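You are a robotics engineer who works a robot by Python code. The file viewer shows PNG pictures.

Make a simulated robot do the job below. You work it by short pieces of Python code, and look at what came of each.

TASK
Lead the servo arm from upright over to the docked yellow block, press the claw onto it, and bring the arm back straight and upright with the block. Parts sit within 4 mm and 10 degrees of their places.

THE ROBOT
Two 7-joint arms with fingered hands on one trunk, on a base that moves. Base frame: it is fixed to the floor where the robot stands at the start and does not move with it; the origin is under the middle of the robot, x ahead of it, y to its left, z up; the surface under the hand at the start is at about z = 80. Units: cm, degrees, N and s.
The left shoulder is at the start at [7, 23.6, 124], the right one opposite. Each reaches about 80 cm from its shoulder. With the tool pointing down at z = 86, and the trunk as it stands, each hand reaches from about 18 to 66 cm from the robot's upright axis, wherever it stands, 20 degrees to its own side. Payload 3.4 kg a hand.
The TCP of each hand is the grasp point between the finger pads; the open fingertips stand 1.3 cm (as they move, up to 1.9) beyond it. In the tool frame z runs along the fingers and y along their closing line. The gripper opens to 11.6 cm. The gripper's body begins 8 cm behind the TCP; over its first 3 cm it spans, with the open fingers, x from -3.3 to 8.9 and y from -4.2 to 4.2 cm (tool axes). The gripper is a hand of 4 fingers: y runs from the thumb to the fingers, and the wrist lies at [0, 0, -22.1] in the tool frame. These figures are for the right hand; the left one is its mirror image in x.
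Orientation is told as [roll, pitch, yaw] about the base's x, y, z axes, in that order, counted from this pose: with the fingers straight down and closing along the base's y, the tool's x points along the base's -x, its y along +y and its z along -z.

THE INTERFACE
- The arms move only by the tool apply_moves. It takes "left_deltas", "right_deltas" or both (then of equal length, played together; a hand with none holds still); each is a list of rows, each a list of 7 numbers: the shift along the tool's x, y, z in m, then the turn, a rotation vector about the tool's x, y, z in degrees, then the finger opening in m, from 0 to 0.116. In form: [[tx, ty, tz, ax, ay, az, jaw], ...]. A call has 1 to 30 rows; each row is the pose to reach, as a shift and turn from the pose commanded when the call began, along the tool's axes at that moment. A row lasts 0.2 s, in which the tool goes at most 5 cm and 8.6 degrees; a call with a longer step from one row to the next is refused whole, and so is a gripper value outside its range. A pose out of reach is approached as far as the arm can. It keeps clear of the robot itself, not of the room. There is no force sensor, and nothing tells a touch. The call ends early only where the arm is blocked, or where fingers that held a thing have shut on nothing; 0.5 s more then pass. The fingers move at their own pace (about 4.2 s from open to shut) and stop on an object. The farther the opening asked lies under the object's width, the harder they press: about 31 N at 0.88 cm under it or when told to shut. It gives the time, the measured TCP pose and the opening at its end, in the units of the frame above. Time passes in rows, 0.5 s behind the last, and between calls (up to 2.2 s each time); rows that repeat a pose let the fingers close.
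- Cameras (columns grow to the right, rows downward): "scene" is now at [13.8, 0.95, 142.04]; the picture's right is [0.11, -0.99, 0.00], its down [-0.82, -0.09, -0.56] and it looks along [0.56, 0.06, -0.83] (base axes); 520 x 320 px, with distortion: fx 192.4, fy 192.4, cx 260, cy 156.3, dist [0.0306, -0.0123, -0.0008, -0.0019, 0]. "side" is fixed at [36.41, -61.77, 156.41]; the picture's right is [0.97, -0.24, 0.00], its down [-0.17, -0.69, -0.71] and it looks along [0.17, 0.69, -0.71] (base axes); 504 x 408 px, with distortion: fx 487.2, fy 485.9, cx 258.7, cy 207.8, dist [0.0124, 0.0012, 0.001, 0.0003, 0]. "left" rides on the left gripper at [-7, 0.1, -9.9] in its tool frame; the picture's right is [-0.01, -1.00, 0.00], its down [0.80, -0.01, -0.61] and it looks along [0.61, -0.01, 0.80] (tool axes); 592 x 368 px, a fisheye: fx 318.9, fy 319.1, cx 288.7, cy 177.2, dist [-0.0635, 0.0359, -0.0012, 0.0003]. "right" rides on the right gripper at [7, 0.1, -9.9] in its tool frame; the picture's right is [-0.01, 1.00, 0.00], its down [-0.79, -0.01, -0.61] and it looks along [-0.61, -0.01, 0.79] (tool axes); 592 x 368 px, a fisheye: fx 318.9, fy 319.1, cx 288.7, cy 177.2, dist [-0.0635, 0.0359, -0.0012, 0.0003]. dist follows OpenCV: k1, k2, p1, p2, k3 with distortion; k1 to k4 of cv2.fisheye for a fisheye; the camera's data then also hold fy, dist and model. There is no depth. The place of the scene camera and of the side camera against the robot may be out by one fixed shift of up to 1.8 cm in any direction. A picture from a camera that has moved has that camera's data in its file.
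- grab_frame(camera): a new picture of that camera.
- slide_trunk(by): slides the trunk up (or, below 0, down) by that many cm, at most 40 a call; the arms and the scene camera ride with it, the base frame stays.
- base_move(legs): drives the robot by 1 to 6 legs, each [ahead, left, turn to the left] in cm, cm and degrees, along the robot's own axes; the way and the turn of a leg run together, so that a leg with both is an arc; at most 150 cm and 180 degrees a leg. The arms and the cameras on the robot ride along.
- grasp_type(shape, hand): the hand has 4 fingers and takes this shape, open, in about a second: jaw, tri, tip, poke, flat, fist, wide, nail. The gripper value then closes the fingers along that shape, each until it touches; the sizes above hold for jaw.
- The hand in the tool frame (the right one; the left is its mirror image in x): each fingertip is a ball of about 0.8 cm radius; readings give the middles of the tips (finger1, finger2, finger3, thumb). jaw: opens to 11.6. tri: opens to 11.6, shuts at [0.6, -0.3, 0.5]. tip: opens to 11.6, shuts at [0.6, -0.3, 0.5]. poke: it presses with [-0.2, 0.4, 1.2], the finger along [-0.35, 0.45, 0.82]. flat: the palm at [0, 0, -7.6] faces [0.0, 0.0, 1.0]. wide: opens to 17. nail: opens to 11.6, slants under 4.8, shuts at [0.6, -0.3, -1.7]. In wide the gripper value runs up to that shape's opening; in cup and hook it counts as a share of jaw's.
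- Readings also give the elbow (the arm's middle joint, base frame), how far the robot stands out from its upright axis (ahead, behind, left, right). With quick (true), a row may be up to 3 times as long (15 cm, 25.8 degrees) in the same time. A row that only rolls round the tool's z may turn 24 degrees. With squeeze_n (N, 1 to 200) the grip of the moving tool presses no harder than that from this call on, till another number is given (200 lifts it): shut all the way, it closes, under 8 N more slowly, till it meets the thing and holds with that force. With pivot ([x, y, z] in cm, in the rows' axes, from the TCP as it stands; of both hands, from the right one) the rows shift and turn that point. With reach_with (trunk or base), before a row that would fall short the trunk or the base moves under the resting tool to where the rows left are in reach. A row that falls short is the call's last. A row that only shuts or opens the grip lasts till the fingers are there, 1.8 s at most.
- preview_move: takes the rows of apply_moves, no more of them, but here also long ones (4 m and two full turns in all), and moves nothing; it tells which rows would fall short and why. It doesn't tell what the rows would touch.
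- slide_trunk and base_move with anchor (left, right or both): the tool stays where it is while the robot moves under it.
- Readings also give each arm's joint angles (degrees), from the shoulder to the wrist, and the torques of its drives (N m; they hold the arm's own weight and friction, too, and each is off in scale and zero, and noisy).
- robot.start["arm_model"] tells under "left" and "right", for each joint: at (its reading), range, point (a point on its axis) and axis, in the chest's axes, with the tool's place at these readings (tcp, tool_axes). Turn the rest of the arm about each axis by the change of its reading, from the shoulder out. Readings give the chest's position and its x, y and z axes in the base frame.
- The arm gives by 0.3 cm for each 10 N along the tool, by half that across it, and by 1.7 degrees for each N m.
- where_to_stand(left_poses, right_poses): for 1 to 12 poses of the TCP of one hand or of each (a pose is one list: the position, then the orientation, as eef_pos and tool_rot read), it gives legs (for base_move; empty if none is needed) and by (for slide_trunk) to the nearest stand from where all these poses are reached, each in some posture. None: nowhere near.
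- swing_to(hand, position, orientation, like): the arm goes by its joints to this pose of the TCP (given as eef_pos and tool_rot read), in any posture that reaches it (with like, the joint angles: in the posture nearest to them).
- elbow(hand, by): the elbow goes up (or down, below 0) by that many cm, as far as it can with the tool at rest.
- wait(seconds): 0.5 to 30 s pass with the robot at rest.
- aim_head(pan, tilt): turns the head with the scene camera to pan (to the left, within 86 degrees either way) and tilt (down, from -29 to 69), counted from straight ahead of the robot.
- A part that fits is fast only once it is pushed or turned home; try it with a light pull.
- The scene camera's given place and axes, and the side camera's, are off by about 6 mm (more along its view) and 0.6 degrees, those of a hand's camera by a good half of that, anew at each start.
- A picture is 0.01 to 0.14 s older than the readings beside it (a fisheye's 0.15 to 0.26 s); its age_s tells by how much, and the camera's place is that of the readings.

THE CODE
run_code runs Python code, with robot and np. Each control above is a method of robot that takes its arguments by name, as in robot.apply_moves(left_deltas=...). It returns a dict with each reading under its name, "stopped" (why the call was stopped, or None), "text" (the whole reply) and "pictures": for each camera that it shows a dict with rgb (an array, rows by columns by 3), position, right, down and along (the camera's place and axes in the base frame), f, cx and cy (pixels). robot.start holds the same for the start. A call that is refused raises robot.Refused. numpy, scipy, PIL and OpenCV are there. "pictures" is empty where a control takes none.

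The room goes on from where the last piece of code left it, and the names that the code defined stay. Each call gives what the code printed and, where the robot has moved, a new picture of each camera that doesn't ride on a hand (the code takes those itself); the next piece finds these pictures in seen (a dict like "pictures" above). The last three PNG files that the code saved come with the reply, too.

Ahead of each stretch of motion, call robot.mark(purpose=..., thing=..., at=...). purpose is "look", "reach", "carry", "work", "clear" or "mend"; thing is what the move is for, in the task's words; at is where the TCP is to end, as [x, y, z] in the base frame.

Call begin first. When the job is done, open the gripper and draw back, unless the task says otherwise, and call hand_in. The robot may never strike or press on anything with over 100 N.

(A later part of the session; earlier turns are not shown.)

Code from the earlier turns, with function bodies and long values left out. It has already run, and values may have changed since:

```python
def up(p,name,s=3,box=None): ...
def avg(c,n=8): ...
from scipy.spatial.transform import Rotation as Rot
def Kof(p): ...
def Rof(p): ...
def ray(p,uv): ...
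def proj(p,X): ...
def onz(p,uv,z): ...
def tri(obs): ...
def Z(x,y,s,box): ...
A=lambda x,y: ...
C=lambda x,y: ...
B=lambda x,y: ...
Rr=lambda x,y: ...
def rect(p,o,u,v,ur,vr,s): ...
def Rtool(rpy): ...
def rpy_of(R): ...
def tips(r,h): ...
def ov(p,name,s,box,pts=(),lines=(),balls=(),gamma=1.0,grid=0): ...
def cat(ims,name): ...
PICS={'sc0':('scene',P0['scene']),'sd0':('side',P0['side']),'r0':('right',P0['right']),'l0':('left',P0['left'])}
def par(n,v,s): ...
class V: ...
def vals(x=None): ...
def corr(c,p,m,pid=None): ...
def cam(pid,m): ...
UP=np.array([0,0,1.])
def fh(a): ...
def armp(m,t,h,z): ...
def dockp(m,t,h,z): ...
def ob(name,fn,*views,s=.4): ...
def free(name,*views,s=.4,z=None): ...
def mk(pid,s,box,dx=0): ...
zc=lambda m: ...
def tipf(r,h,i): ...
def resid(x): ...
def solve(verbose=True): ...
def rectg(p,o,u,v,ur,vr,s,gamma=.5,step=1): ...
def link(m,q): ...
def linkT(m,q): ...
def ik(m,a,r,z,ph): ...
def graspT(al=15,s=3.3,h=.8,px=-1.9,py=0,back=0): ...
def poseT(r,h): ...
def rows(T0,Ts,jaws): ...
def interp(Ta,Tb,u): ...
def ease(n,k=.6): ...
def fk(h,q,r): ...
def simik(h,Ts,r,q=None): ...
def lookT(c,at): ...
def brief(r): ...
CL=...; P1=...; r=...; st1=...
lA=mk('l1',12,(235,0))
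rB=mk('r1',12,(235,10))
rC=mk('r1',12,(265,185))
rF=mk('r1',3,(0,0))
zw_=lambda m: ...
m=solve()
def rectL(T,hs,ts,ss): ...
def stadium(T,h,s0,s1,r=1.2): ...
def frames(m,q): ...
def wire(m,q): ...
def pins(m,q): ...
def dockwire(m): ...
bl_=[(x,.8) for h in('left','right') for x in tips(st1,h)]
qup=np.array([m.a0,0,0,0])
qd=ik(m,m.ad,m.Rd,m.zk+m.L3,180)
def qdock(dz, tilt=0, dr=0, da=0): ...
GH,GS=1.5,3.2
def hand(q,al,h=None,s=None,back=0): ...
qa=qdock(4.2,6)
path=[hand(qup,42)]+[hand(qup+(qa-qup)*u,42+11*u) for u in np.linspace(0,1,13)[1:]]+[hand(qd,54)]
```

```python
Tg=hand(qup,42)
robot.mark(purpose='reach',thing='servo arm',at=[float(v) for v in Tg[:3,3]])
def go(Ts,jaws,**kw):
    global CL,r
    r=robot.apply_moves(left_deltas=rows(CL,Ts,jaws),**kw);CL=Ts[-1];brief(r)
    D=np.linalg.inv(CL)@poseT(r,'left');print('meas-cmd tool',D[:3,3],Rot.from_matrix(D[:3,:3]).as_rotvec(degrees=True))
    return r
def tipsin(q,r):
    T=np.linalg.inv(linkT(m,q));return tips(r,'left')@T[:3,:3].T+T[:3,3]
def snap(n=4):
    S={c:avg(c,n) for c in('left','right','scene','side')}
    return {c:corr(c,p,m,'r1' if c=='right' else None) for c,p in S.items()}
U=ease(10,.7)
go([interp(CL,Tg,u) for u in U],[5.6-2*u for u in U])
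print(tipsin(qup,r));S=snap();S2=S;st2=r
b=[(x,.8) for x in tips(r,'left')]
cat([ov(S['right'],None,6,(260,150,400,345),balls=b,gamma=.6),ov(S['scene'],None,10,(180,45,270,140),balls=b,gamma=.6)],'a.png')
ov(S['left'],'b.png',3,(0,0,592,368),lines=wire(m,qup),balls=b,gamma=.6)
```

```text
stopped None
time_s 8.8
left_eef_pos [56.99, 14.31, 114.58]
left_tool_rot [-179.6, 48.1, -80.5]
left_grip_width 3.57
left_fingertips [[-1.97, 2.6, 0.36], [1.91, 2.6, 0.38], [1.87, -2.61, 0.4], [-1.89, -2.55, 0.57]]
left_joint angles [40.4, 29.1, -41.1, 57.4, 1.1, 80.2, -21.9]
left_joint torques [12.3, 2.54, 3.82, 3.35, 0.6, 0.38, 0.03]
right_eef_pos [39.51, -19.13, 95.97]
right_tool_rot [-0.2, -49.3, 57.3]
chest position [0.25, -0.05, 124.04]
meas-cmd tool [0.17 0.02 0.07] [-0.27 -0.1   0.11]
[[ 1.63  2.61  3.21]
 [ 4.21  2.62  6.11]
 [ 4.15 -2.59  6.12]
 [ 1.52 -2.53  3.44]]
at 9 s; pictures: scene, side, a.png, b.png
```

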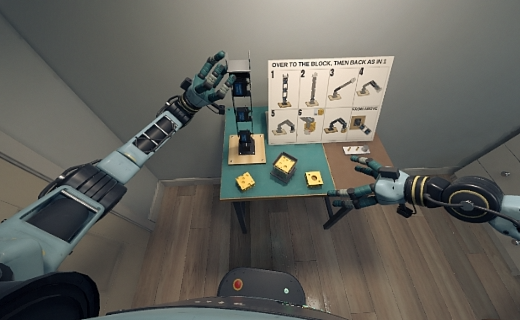

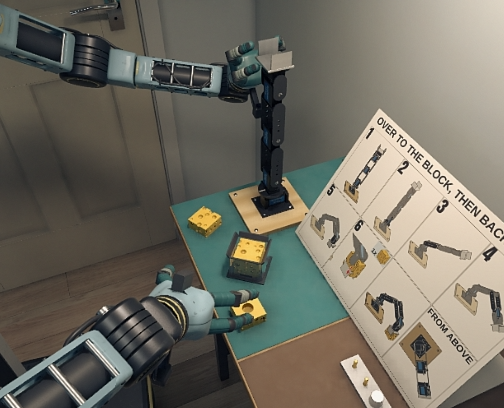

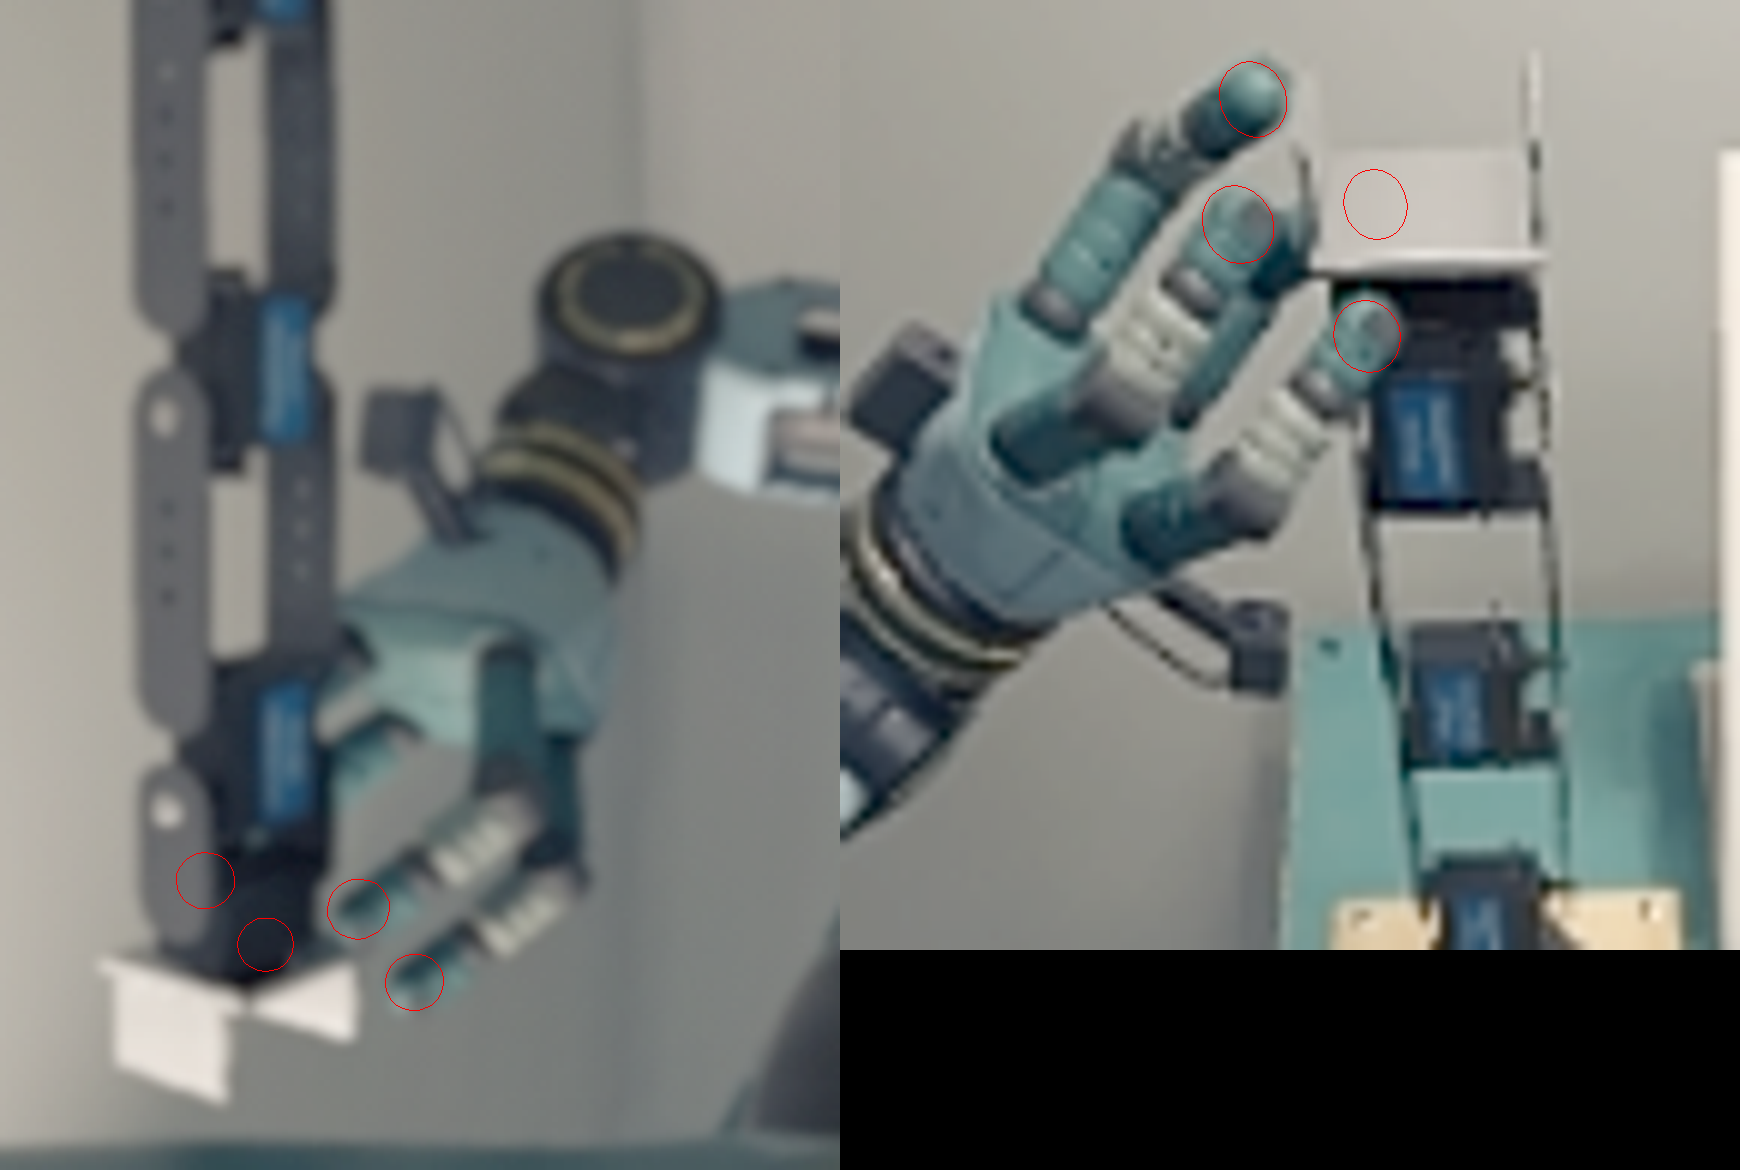

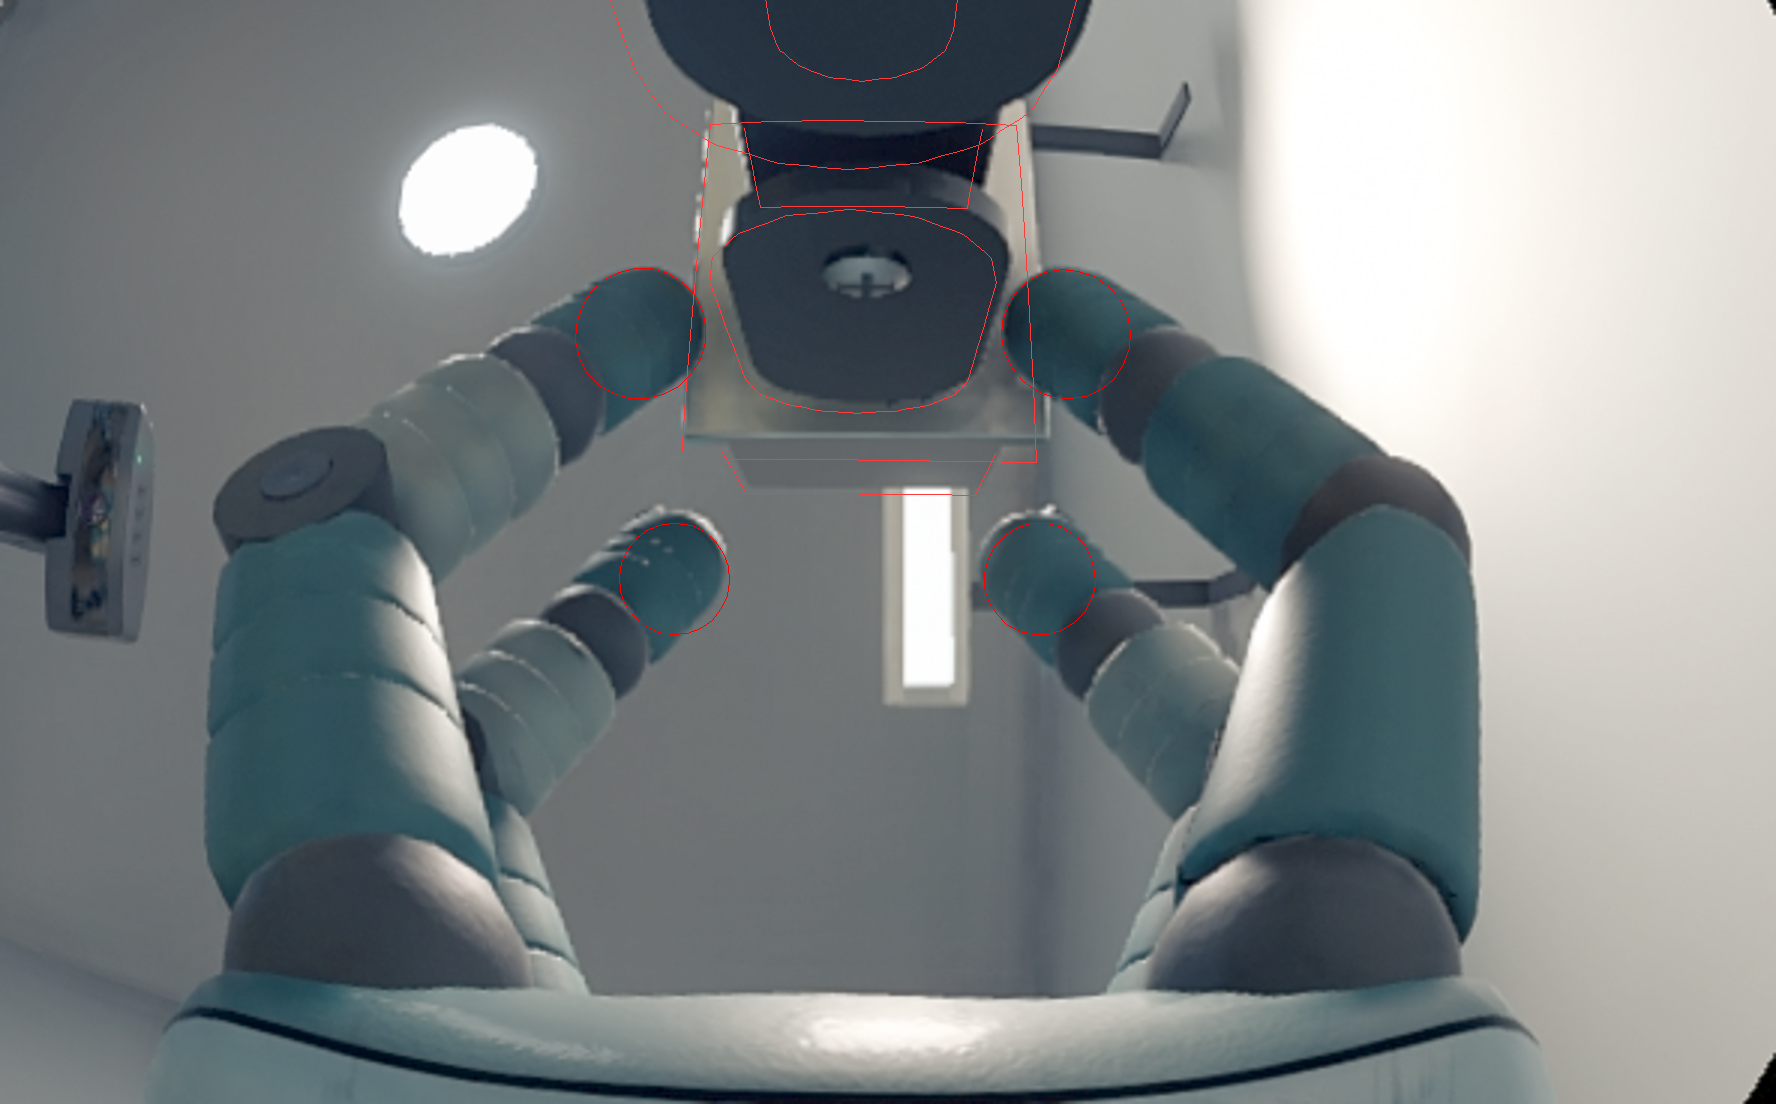

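```python
go([CL],[0.0])
print(tipsin(qup,r));S=snap();S3=S;st3=r
def show(q,S,r,boxr=(230,10,430,345),boxs=(170,10,330,300)):
    b=[(x,.8) for x in tips(r,'left')];w=wire(m,q)
    cat([ov(S['right'],None,5,boxr,balls=b,lines=w,gamma=.6),ov(S['side'],None,5,boxs,balls=b,lines=w,gamma=.6)],'a.png')
    ov(S['left'],'b.png',3,(50,0,530,260),lines=w,balls=b,gamma=.6)
show(qup,S,r)
```

```text
stopped None
time_s 11.2
left_eef_pos [57.02, 14.11, 114.56]
left_tool_rot [-179.5, 47.9, -80.5]
left_grip_width 1.62
left_fingertips [[-1.95, 1.55, 0.41], [1.85, 0.48, 0.33], [1.88, -0.45, 0.38], [-1.8, -1.77, 0.38]]
left_joint angles [40.6, 28.9, -41.2, 57.3, 1.1, 80.2, -21.9]
left_joint torques [11.18, 3.01, 3.73, 3.07, 0.33, 0.46, 0.09]
right_eef_pos [39.52, -19.15, 95.96]
right_tool_rot [-0.2, -49.3, 57.2]
chest position [0.26, -0.07, 124.04]
meas-cmd tool [0.02 0.02 0.2 ] [-0.37  0.1   0.12]
[[ 1.4   1.57  3.25]
 [ 4.    0.51  6.02]
 [ 3.98 -0.42  6.08]
 [ 1.51 -1.75  3.36]]
at 11 s; pictures: scene, side, a.png, b.png
```

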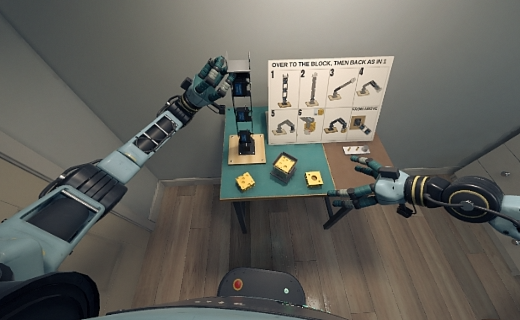

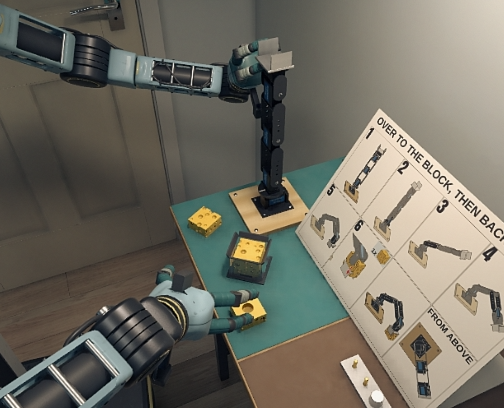

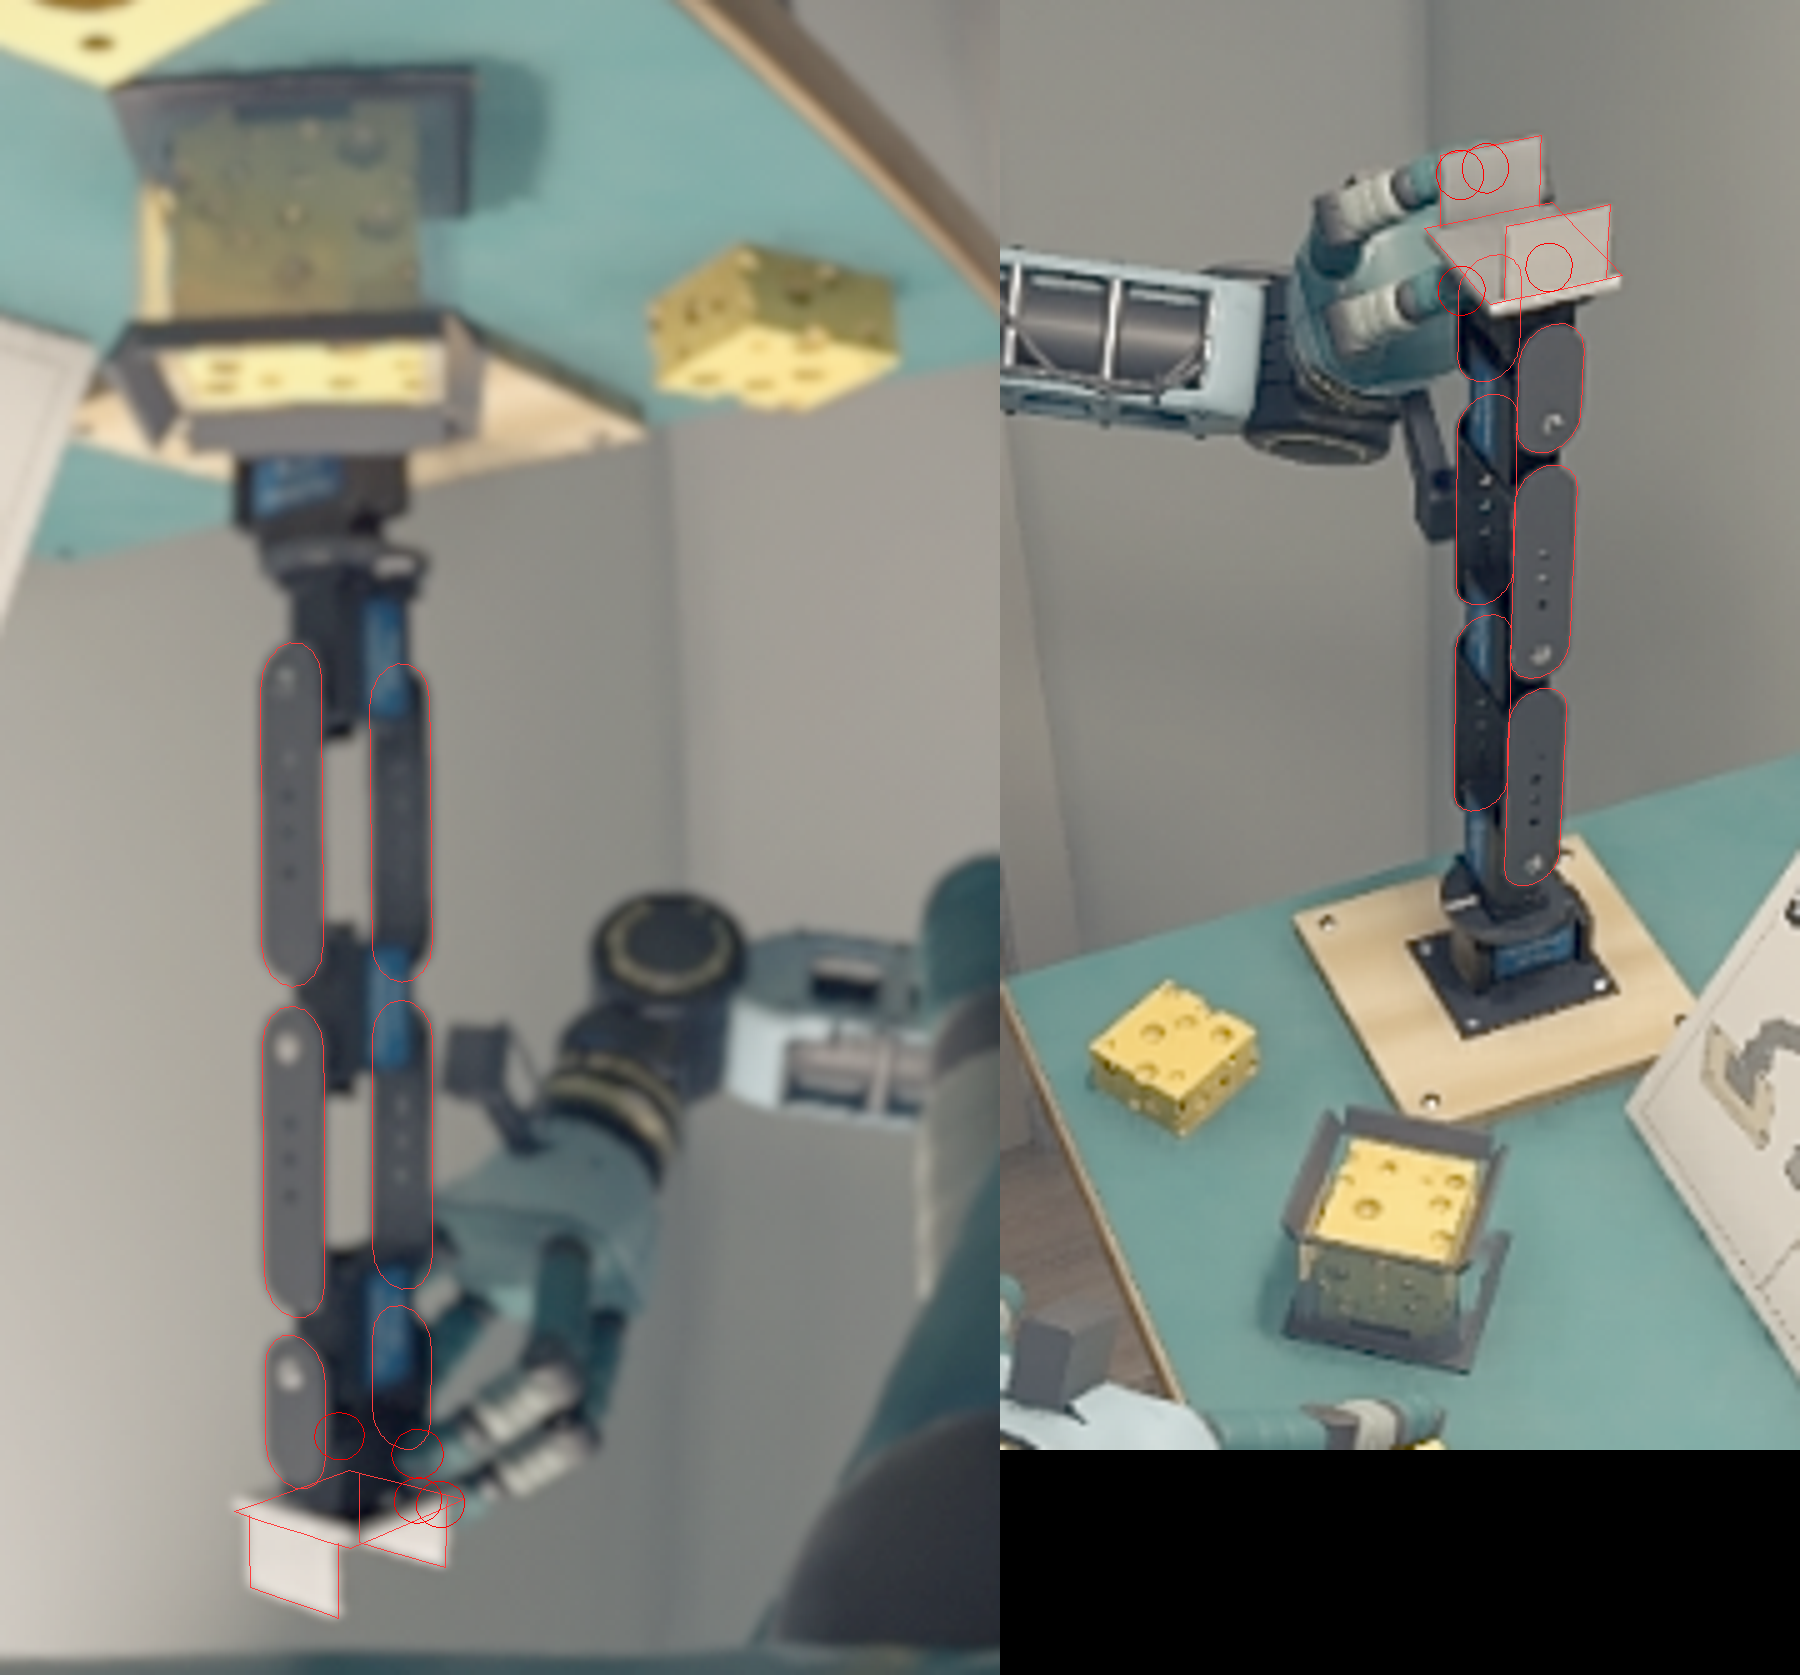

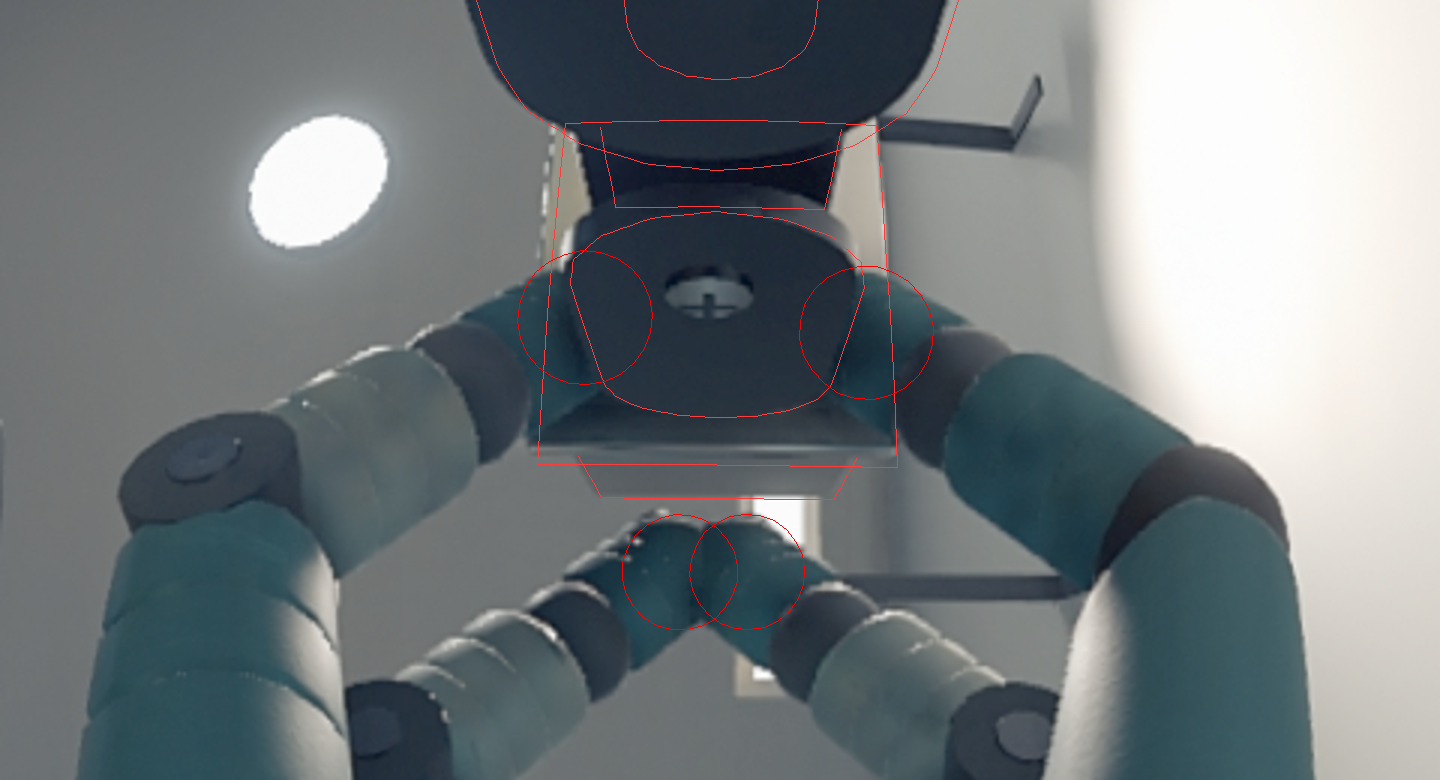

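```python
robot.mark(purpose='work',thing='servo arm',at=[float(v) for v in hand(qa,52)[:3,3]])
q1=np.array([m.a0+2,6,18,6])
go([hand(qup+(q1-qup)*u,42) for u in ease(8,.7)],0)
print(tipsin(q1,r));S=snap();S4=S;st4=r
show(q1,S,r)
```

```text
stopped None
time_s 13.3
left_eef_pos [49.96, 13.02, 112.8]
left_tool_rot [-139.3, 40.4, -49.8]
left_grip_width 1.64
left_fingertips [[-1.95, 1.55, 0.41], [1.85, 0.48, 0.33], [1.88, -0.45, 0.38], [-1.8, -1.77, 0.38]]
left_joint angles [38.8, 30.2, -39.9, 60.9, -9.8, 93.4, -44.3]
left_joint torques [11.6, 2.23, 3.9, 5.29, 0.65, 0.93, -0.03]
right_eef_pos [39.6, -19.0, 96.03]
right_tool_rot [-0.2, -49.2, 57.2]
chest position [0.47, -0.01, 123.92]
meas-cmd tool [-0.02 -0.06 -0.26] [-0.02 -0.17 -0.32]
[[ 1.72  1.5   2.91]
 [ 4.31  0.41  5.69]
 [ 4.29 -0.52  5.74]
 [ 1.83 -1.82  2.99]]
at 13 s; pictures: scene, side, a.png, b.png
```

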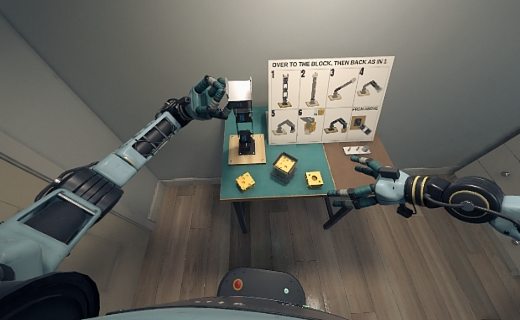

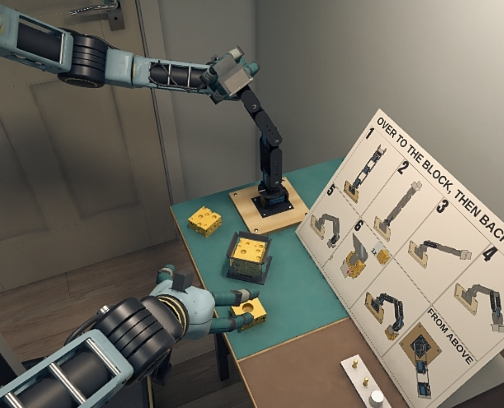

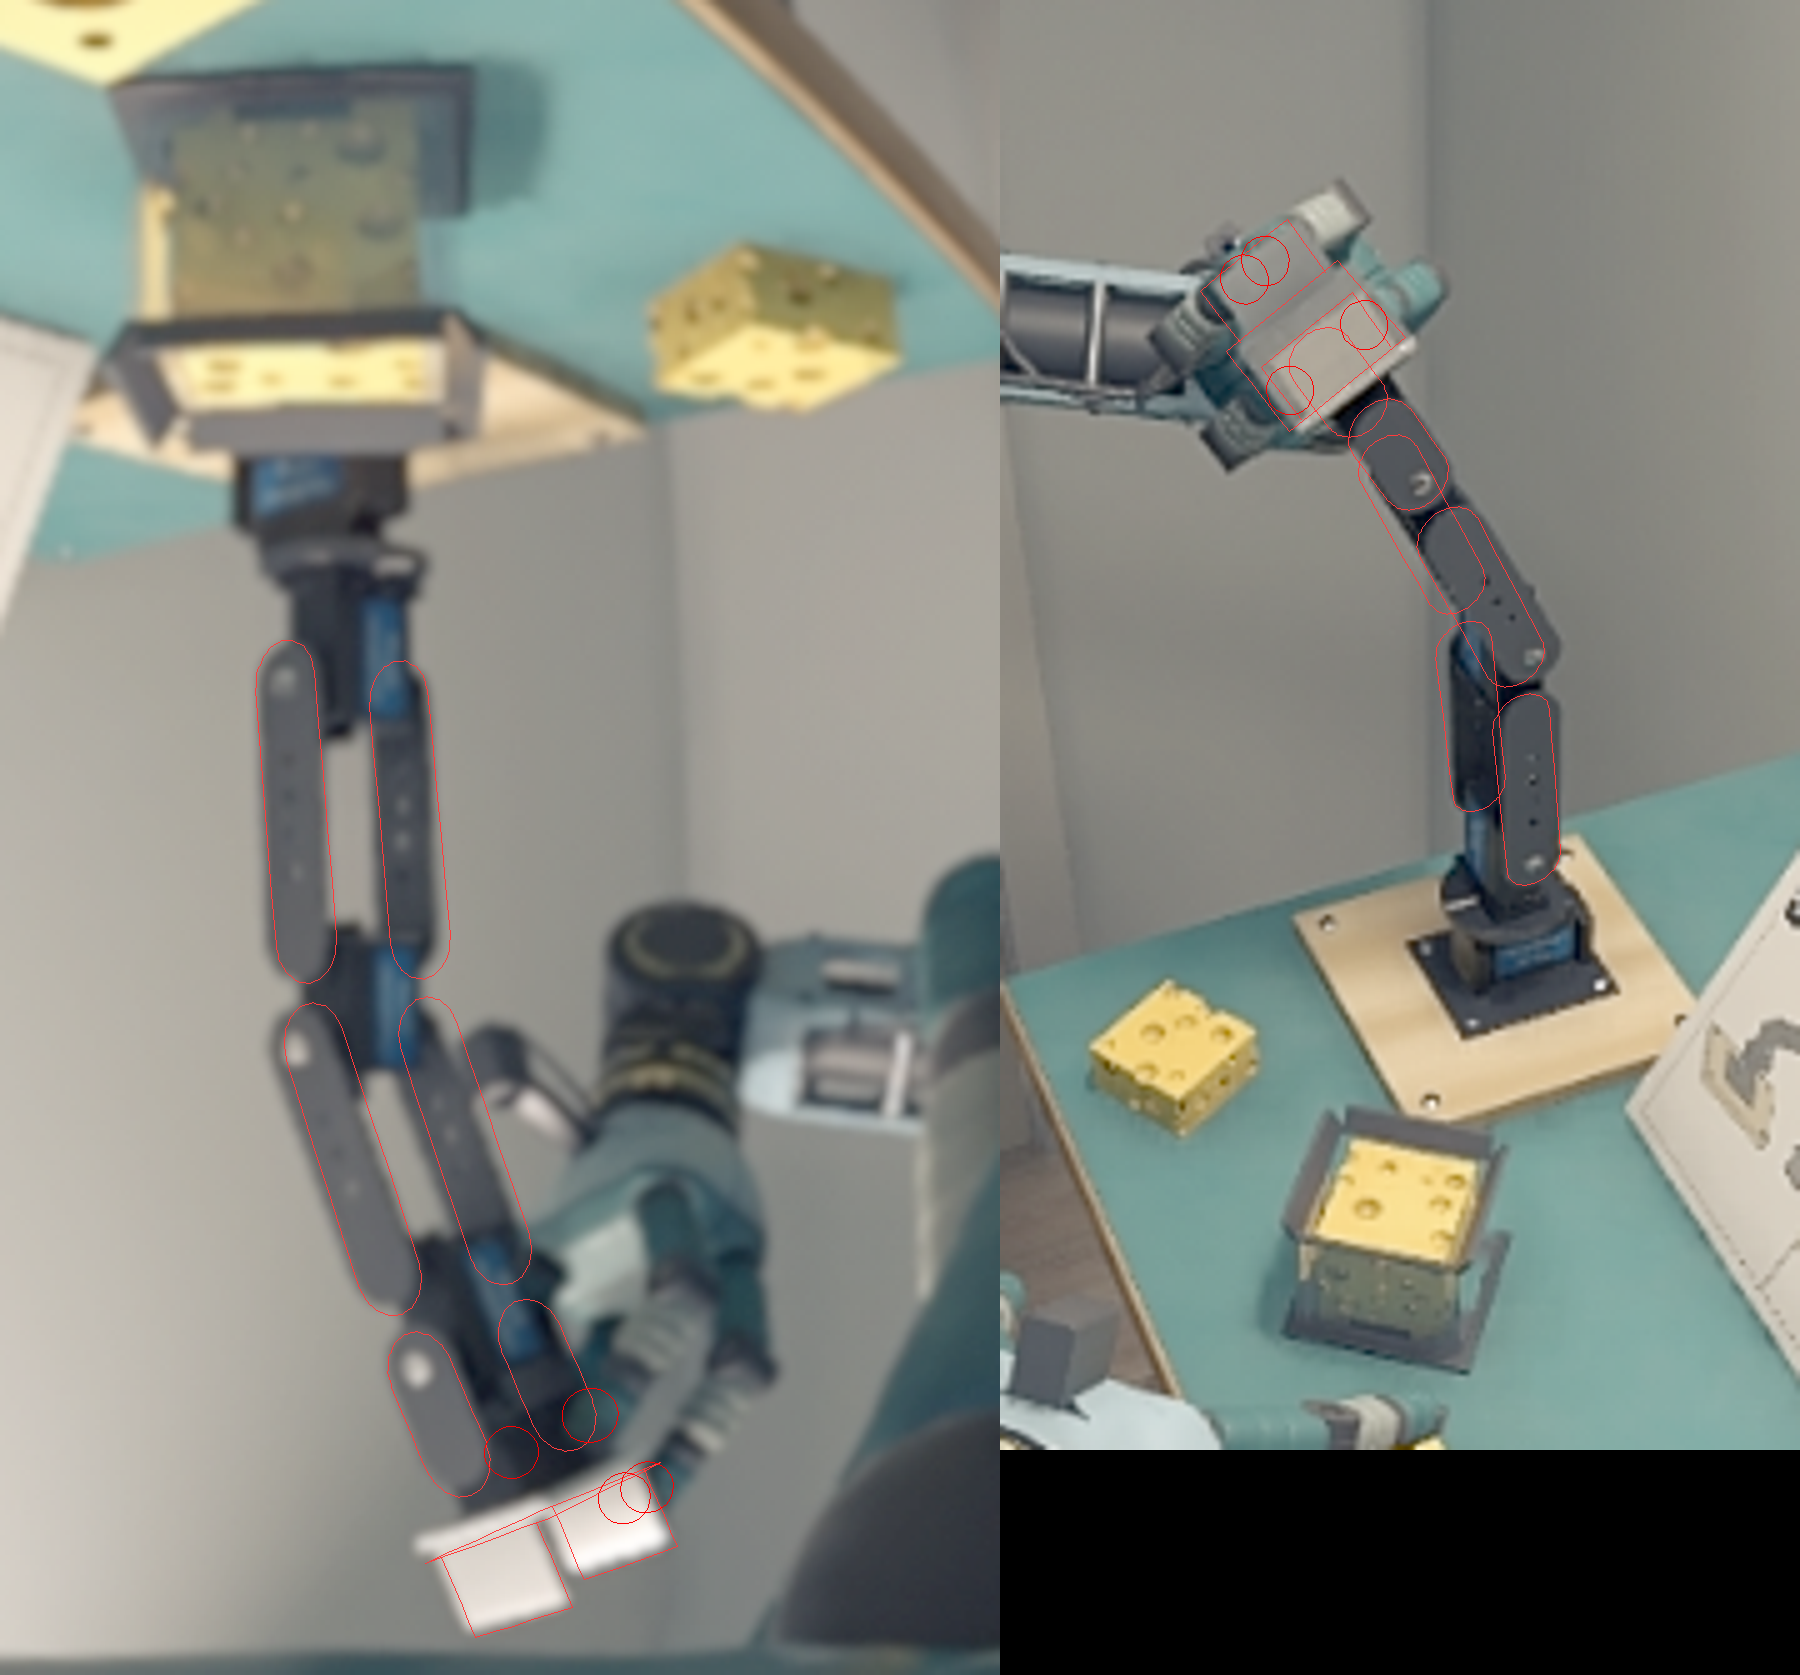

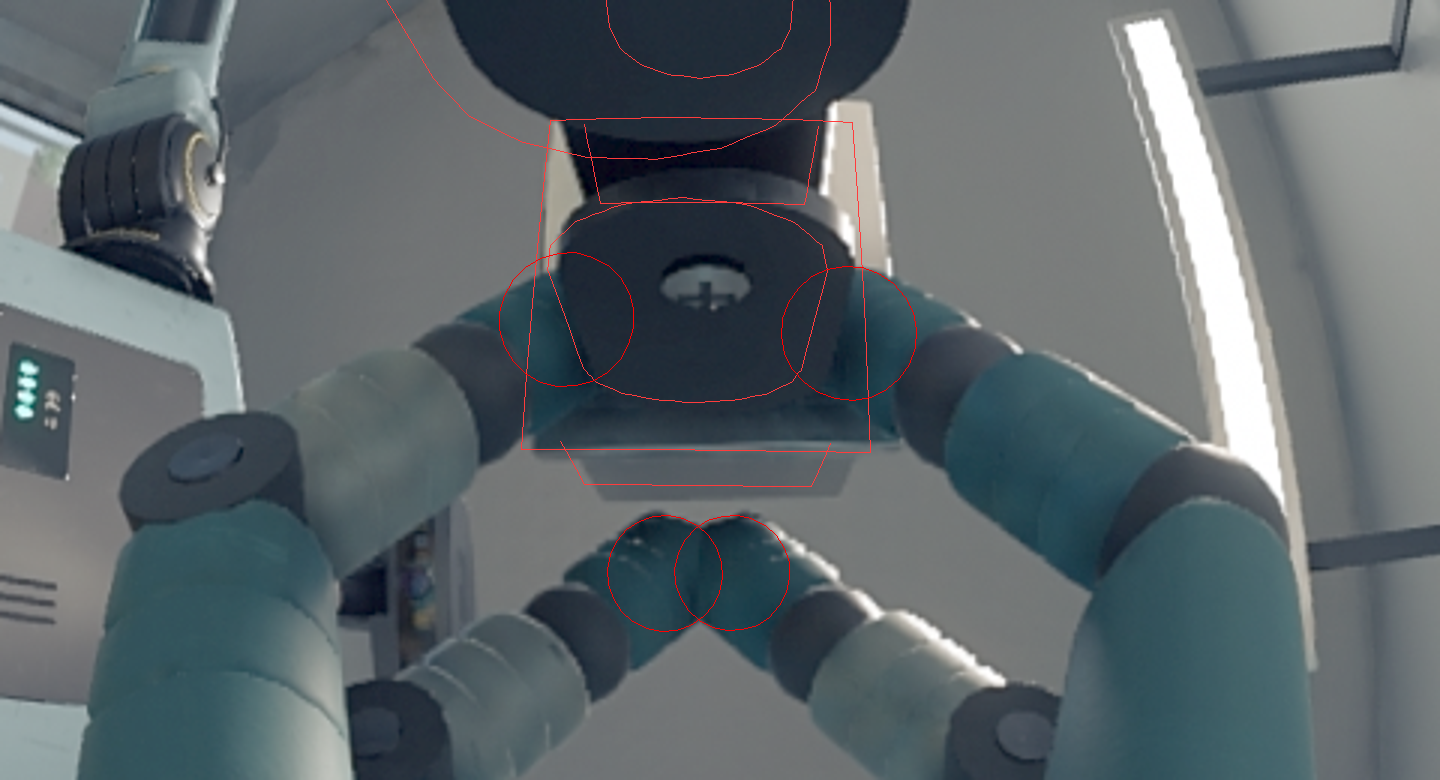

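```python
q2=np.array([m.a0+16,14,38,21])
go([hand(q1+(q2-q1)*u,42) for u in ease(10,.6)],0)
print(tipsin(q2,r));S=snap();S5=S;st5=r
show(q2,S,r,(250,30,450,365),(150,40,310,330))
```

```text
stopped None
time_s 15.8
left_eef_pos [43.18, 8.07, 107.47]
left_tool_rot [-101.7, 12.8, -17.7]
left_grip_width 1.65
left_fingertips [[-1.95, 1.55, 0.41], [1.85, 0.48, 0.33], [1.88, -0.45, 0.38], [-1.8, -1.77, 0.38]]
left_joint angles [29.1, 38.3, -36.8, 84.0, -32.0, 81.7, -79.3]
left_joint torques [8.83, 3.28, 3.99, 4.74, 0.61, 0.54, -0.05]
right_eef_pos [39.57, -18.99, 96.04]
right_tool_rot [-0.2, -49.3, 57.3]
chest position [0.36, -0.11, 123.91]
meas-cmd tool [ 0.15 -0.15 -0.15] [ 0.19 -0.29 -0.2 ]
[[ 1.75  1.4   3.12]
 [ 4.34  0.32  5.9 ]
 [ 4.32 -0.61  5.95]
 [ 1.88 -1.92  3.19]]
at 16 s; pictures: scene, side, a.png, b.png
```

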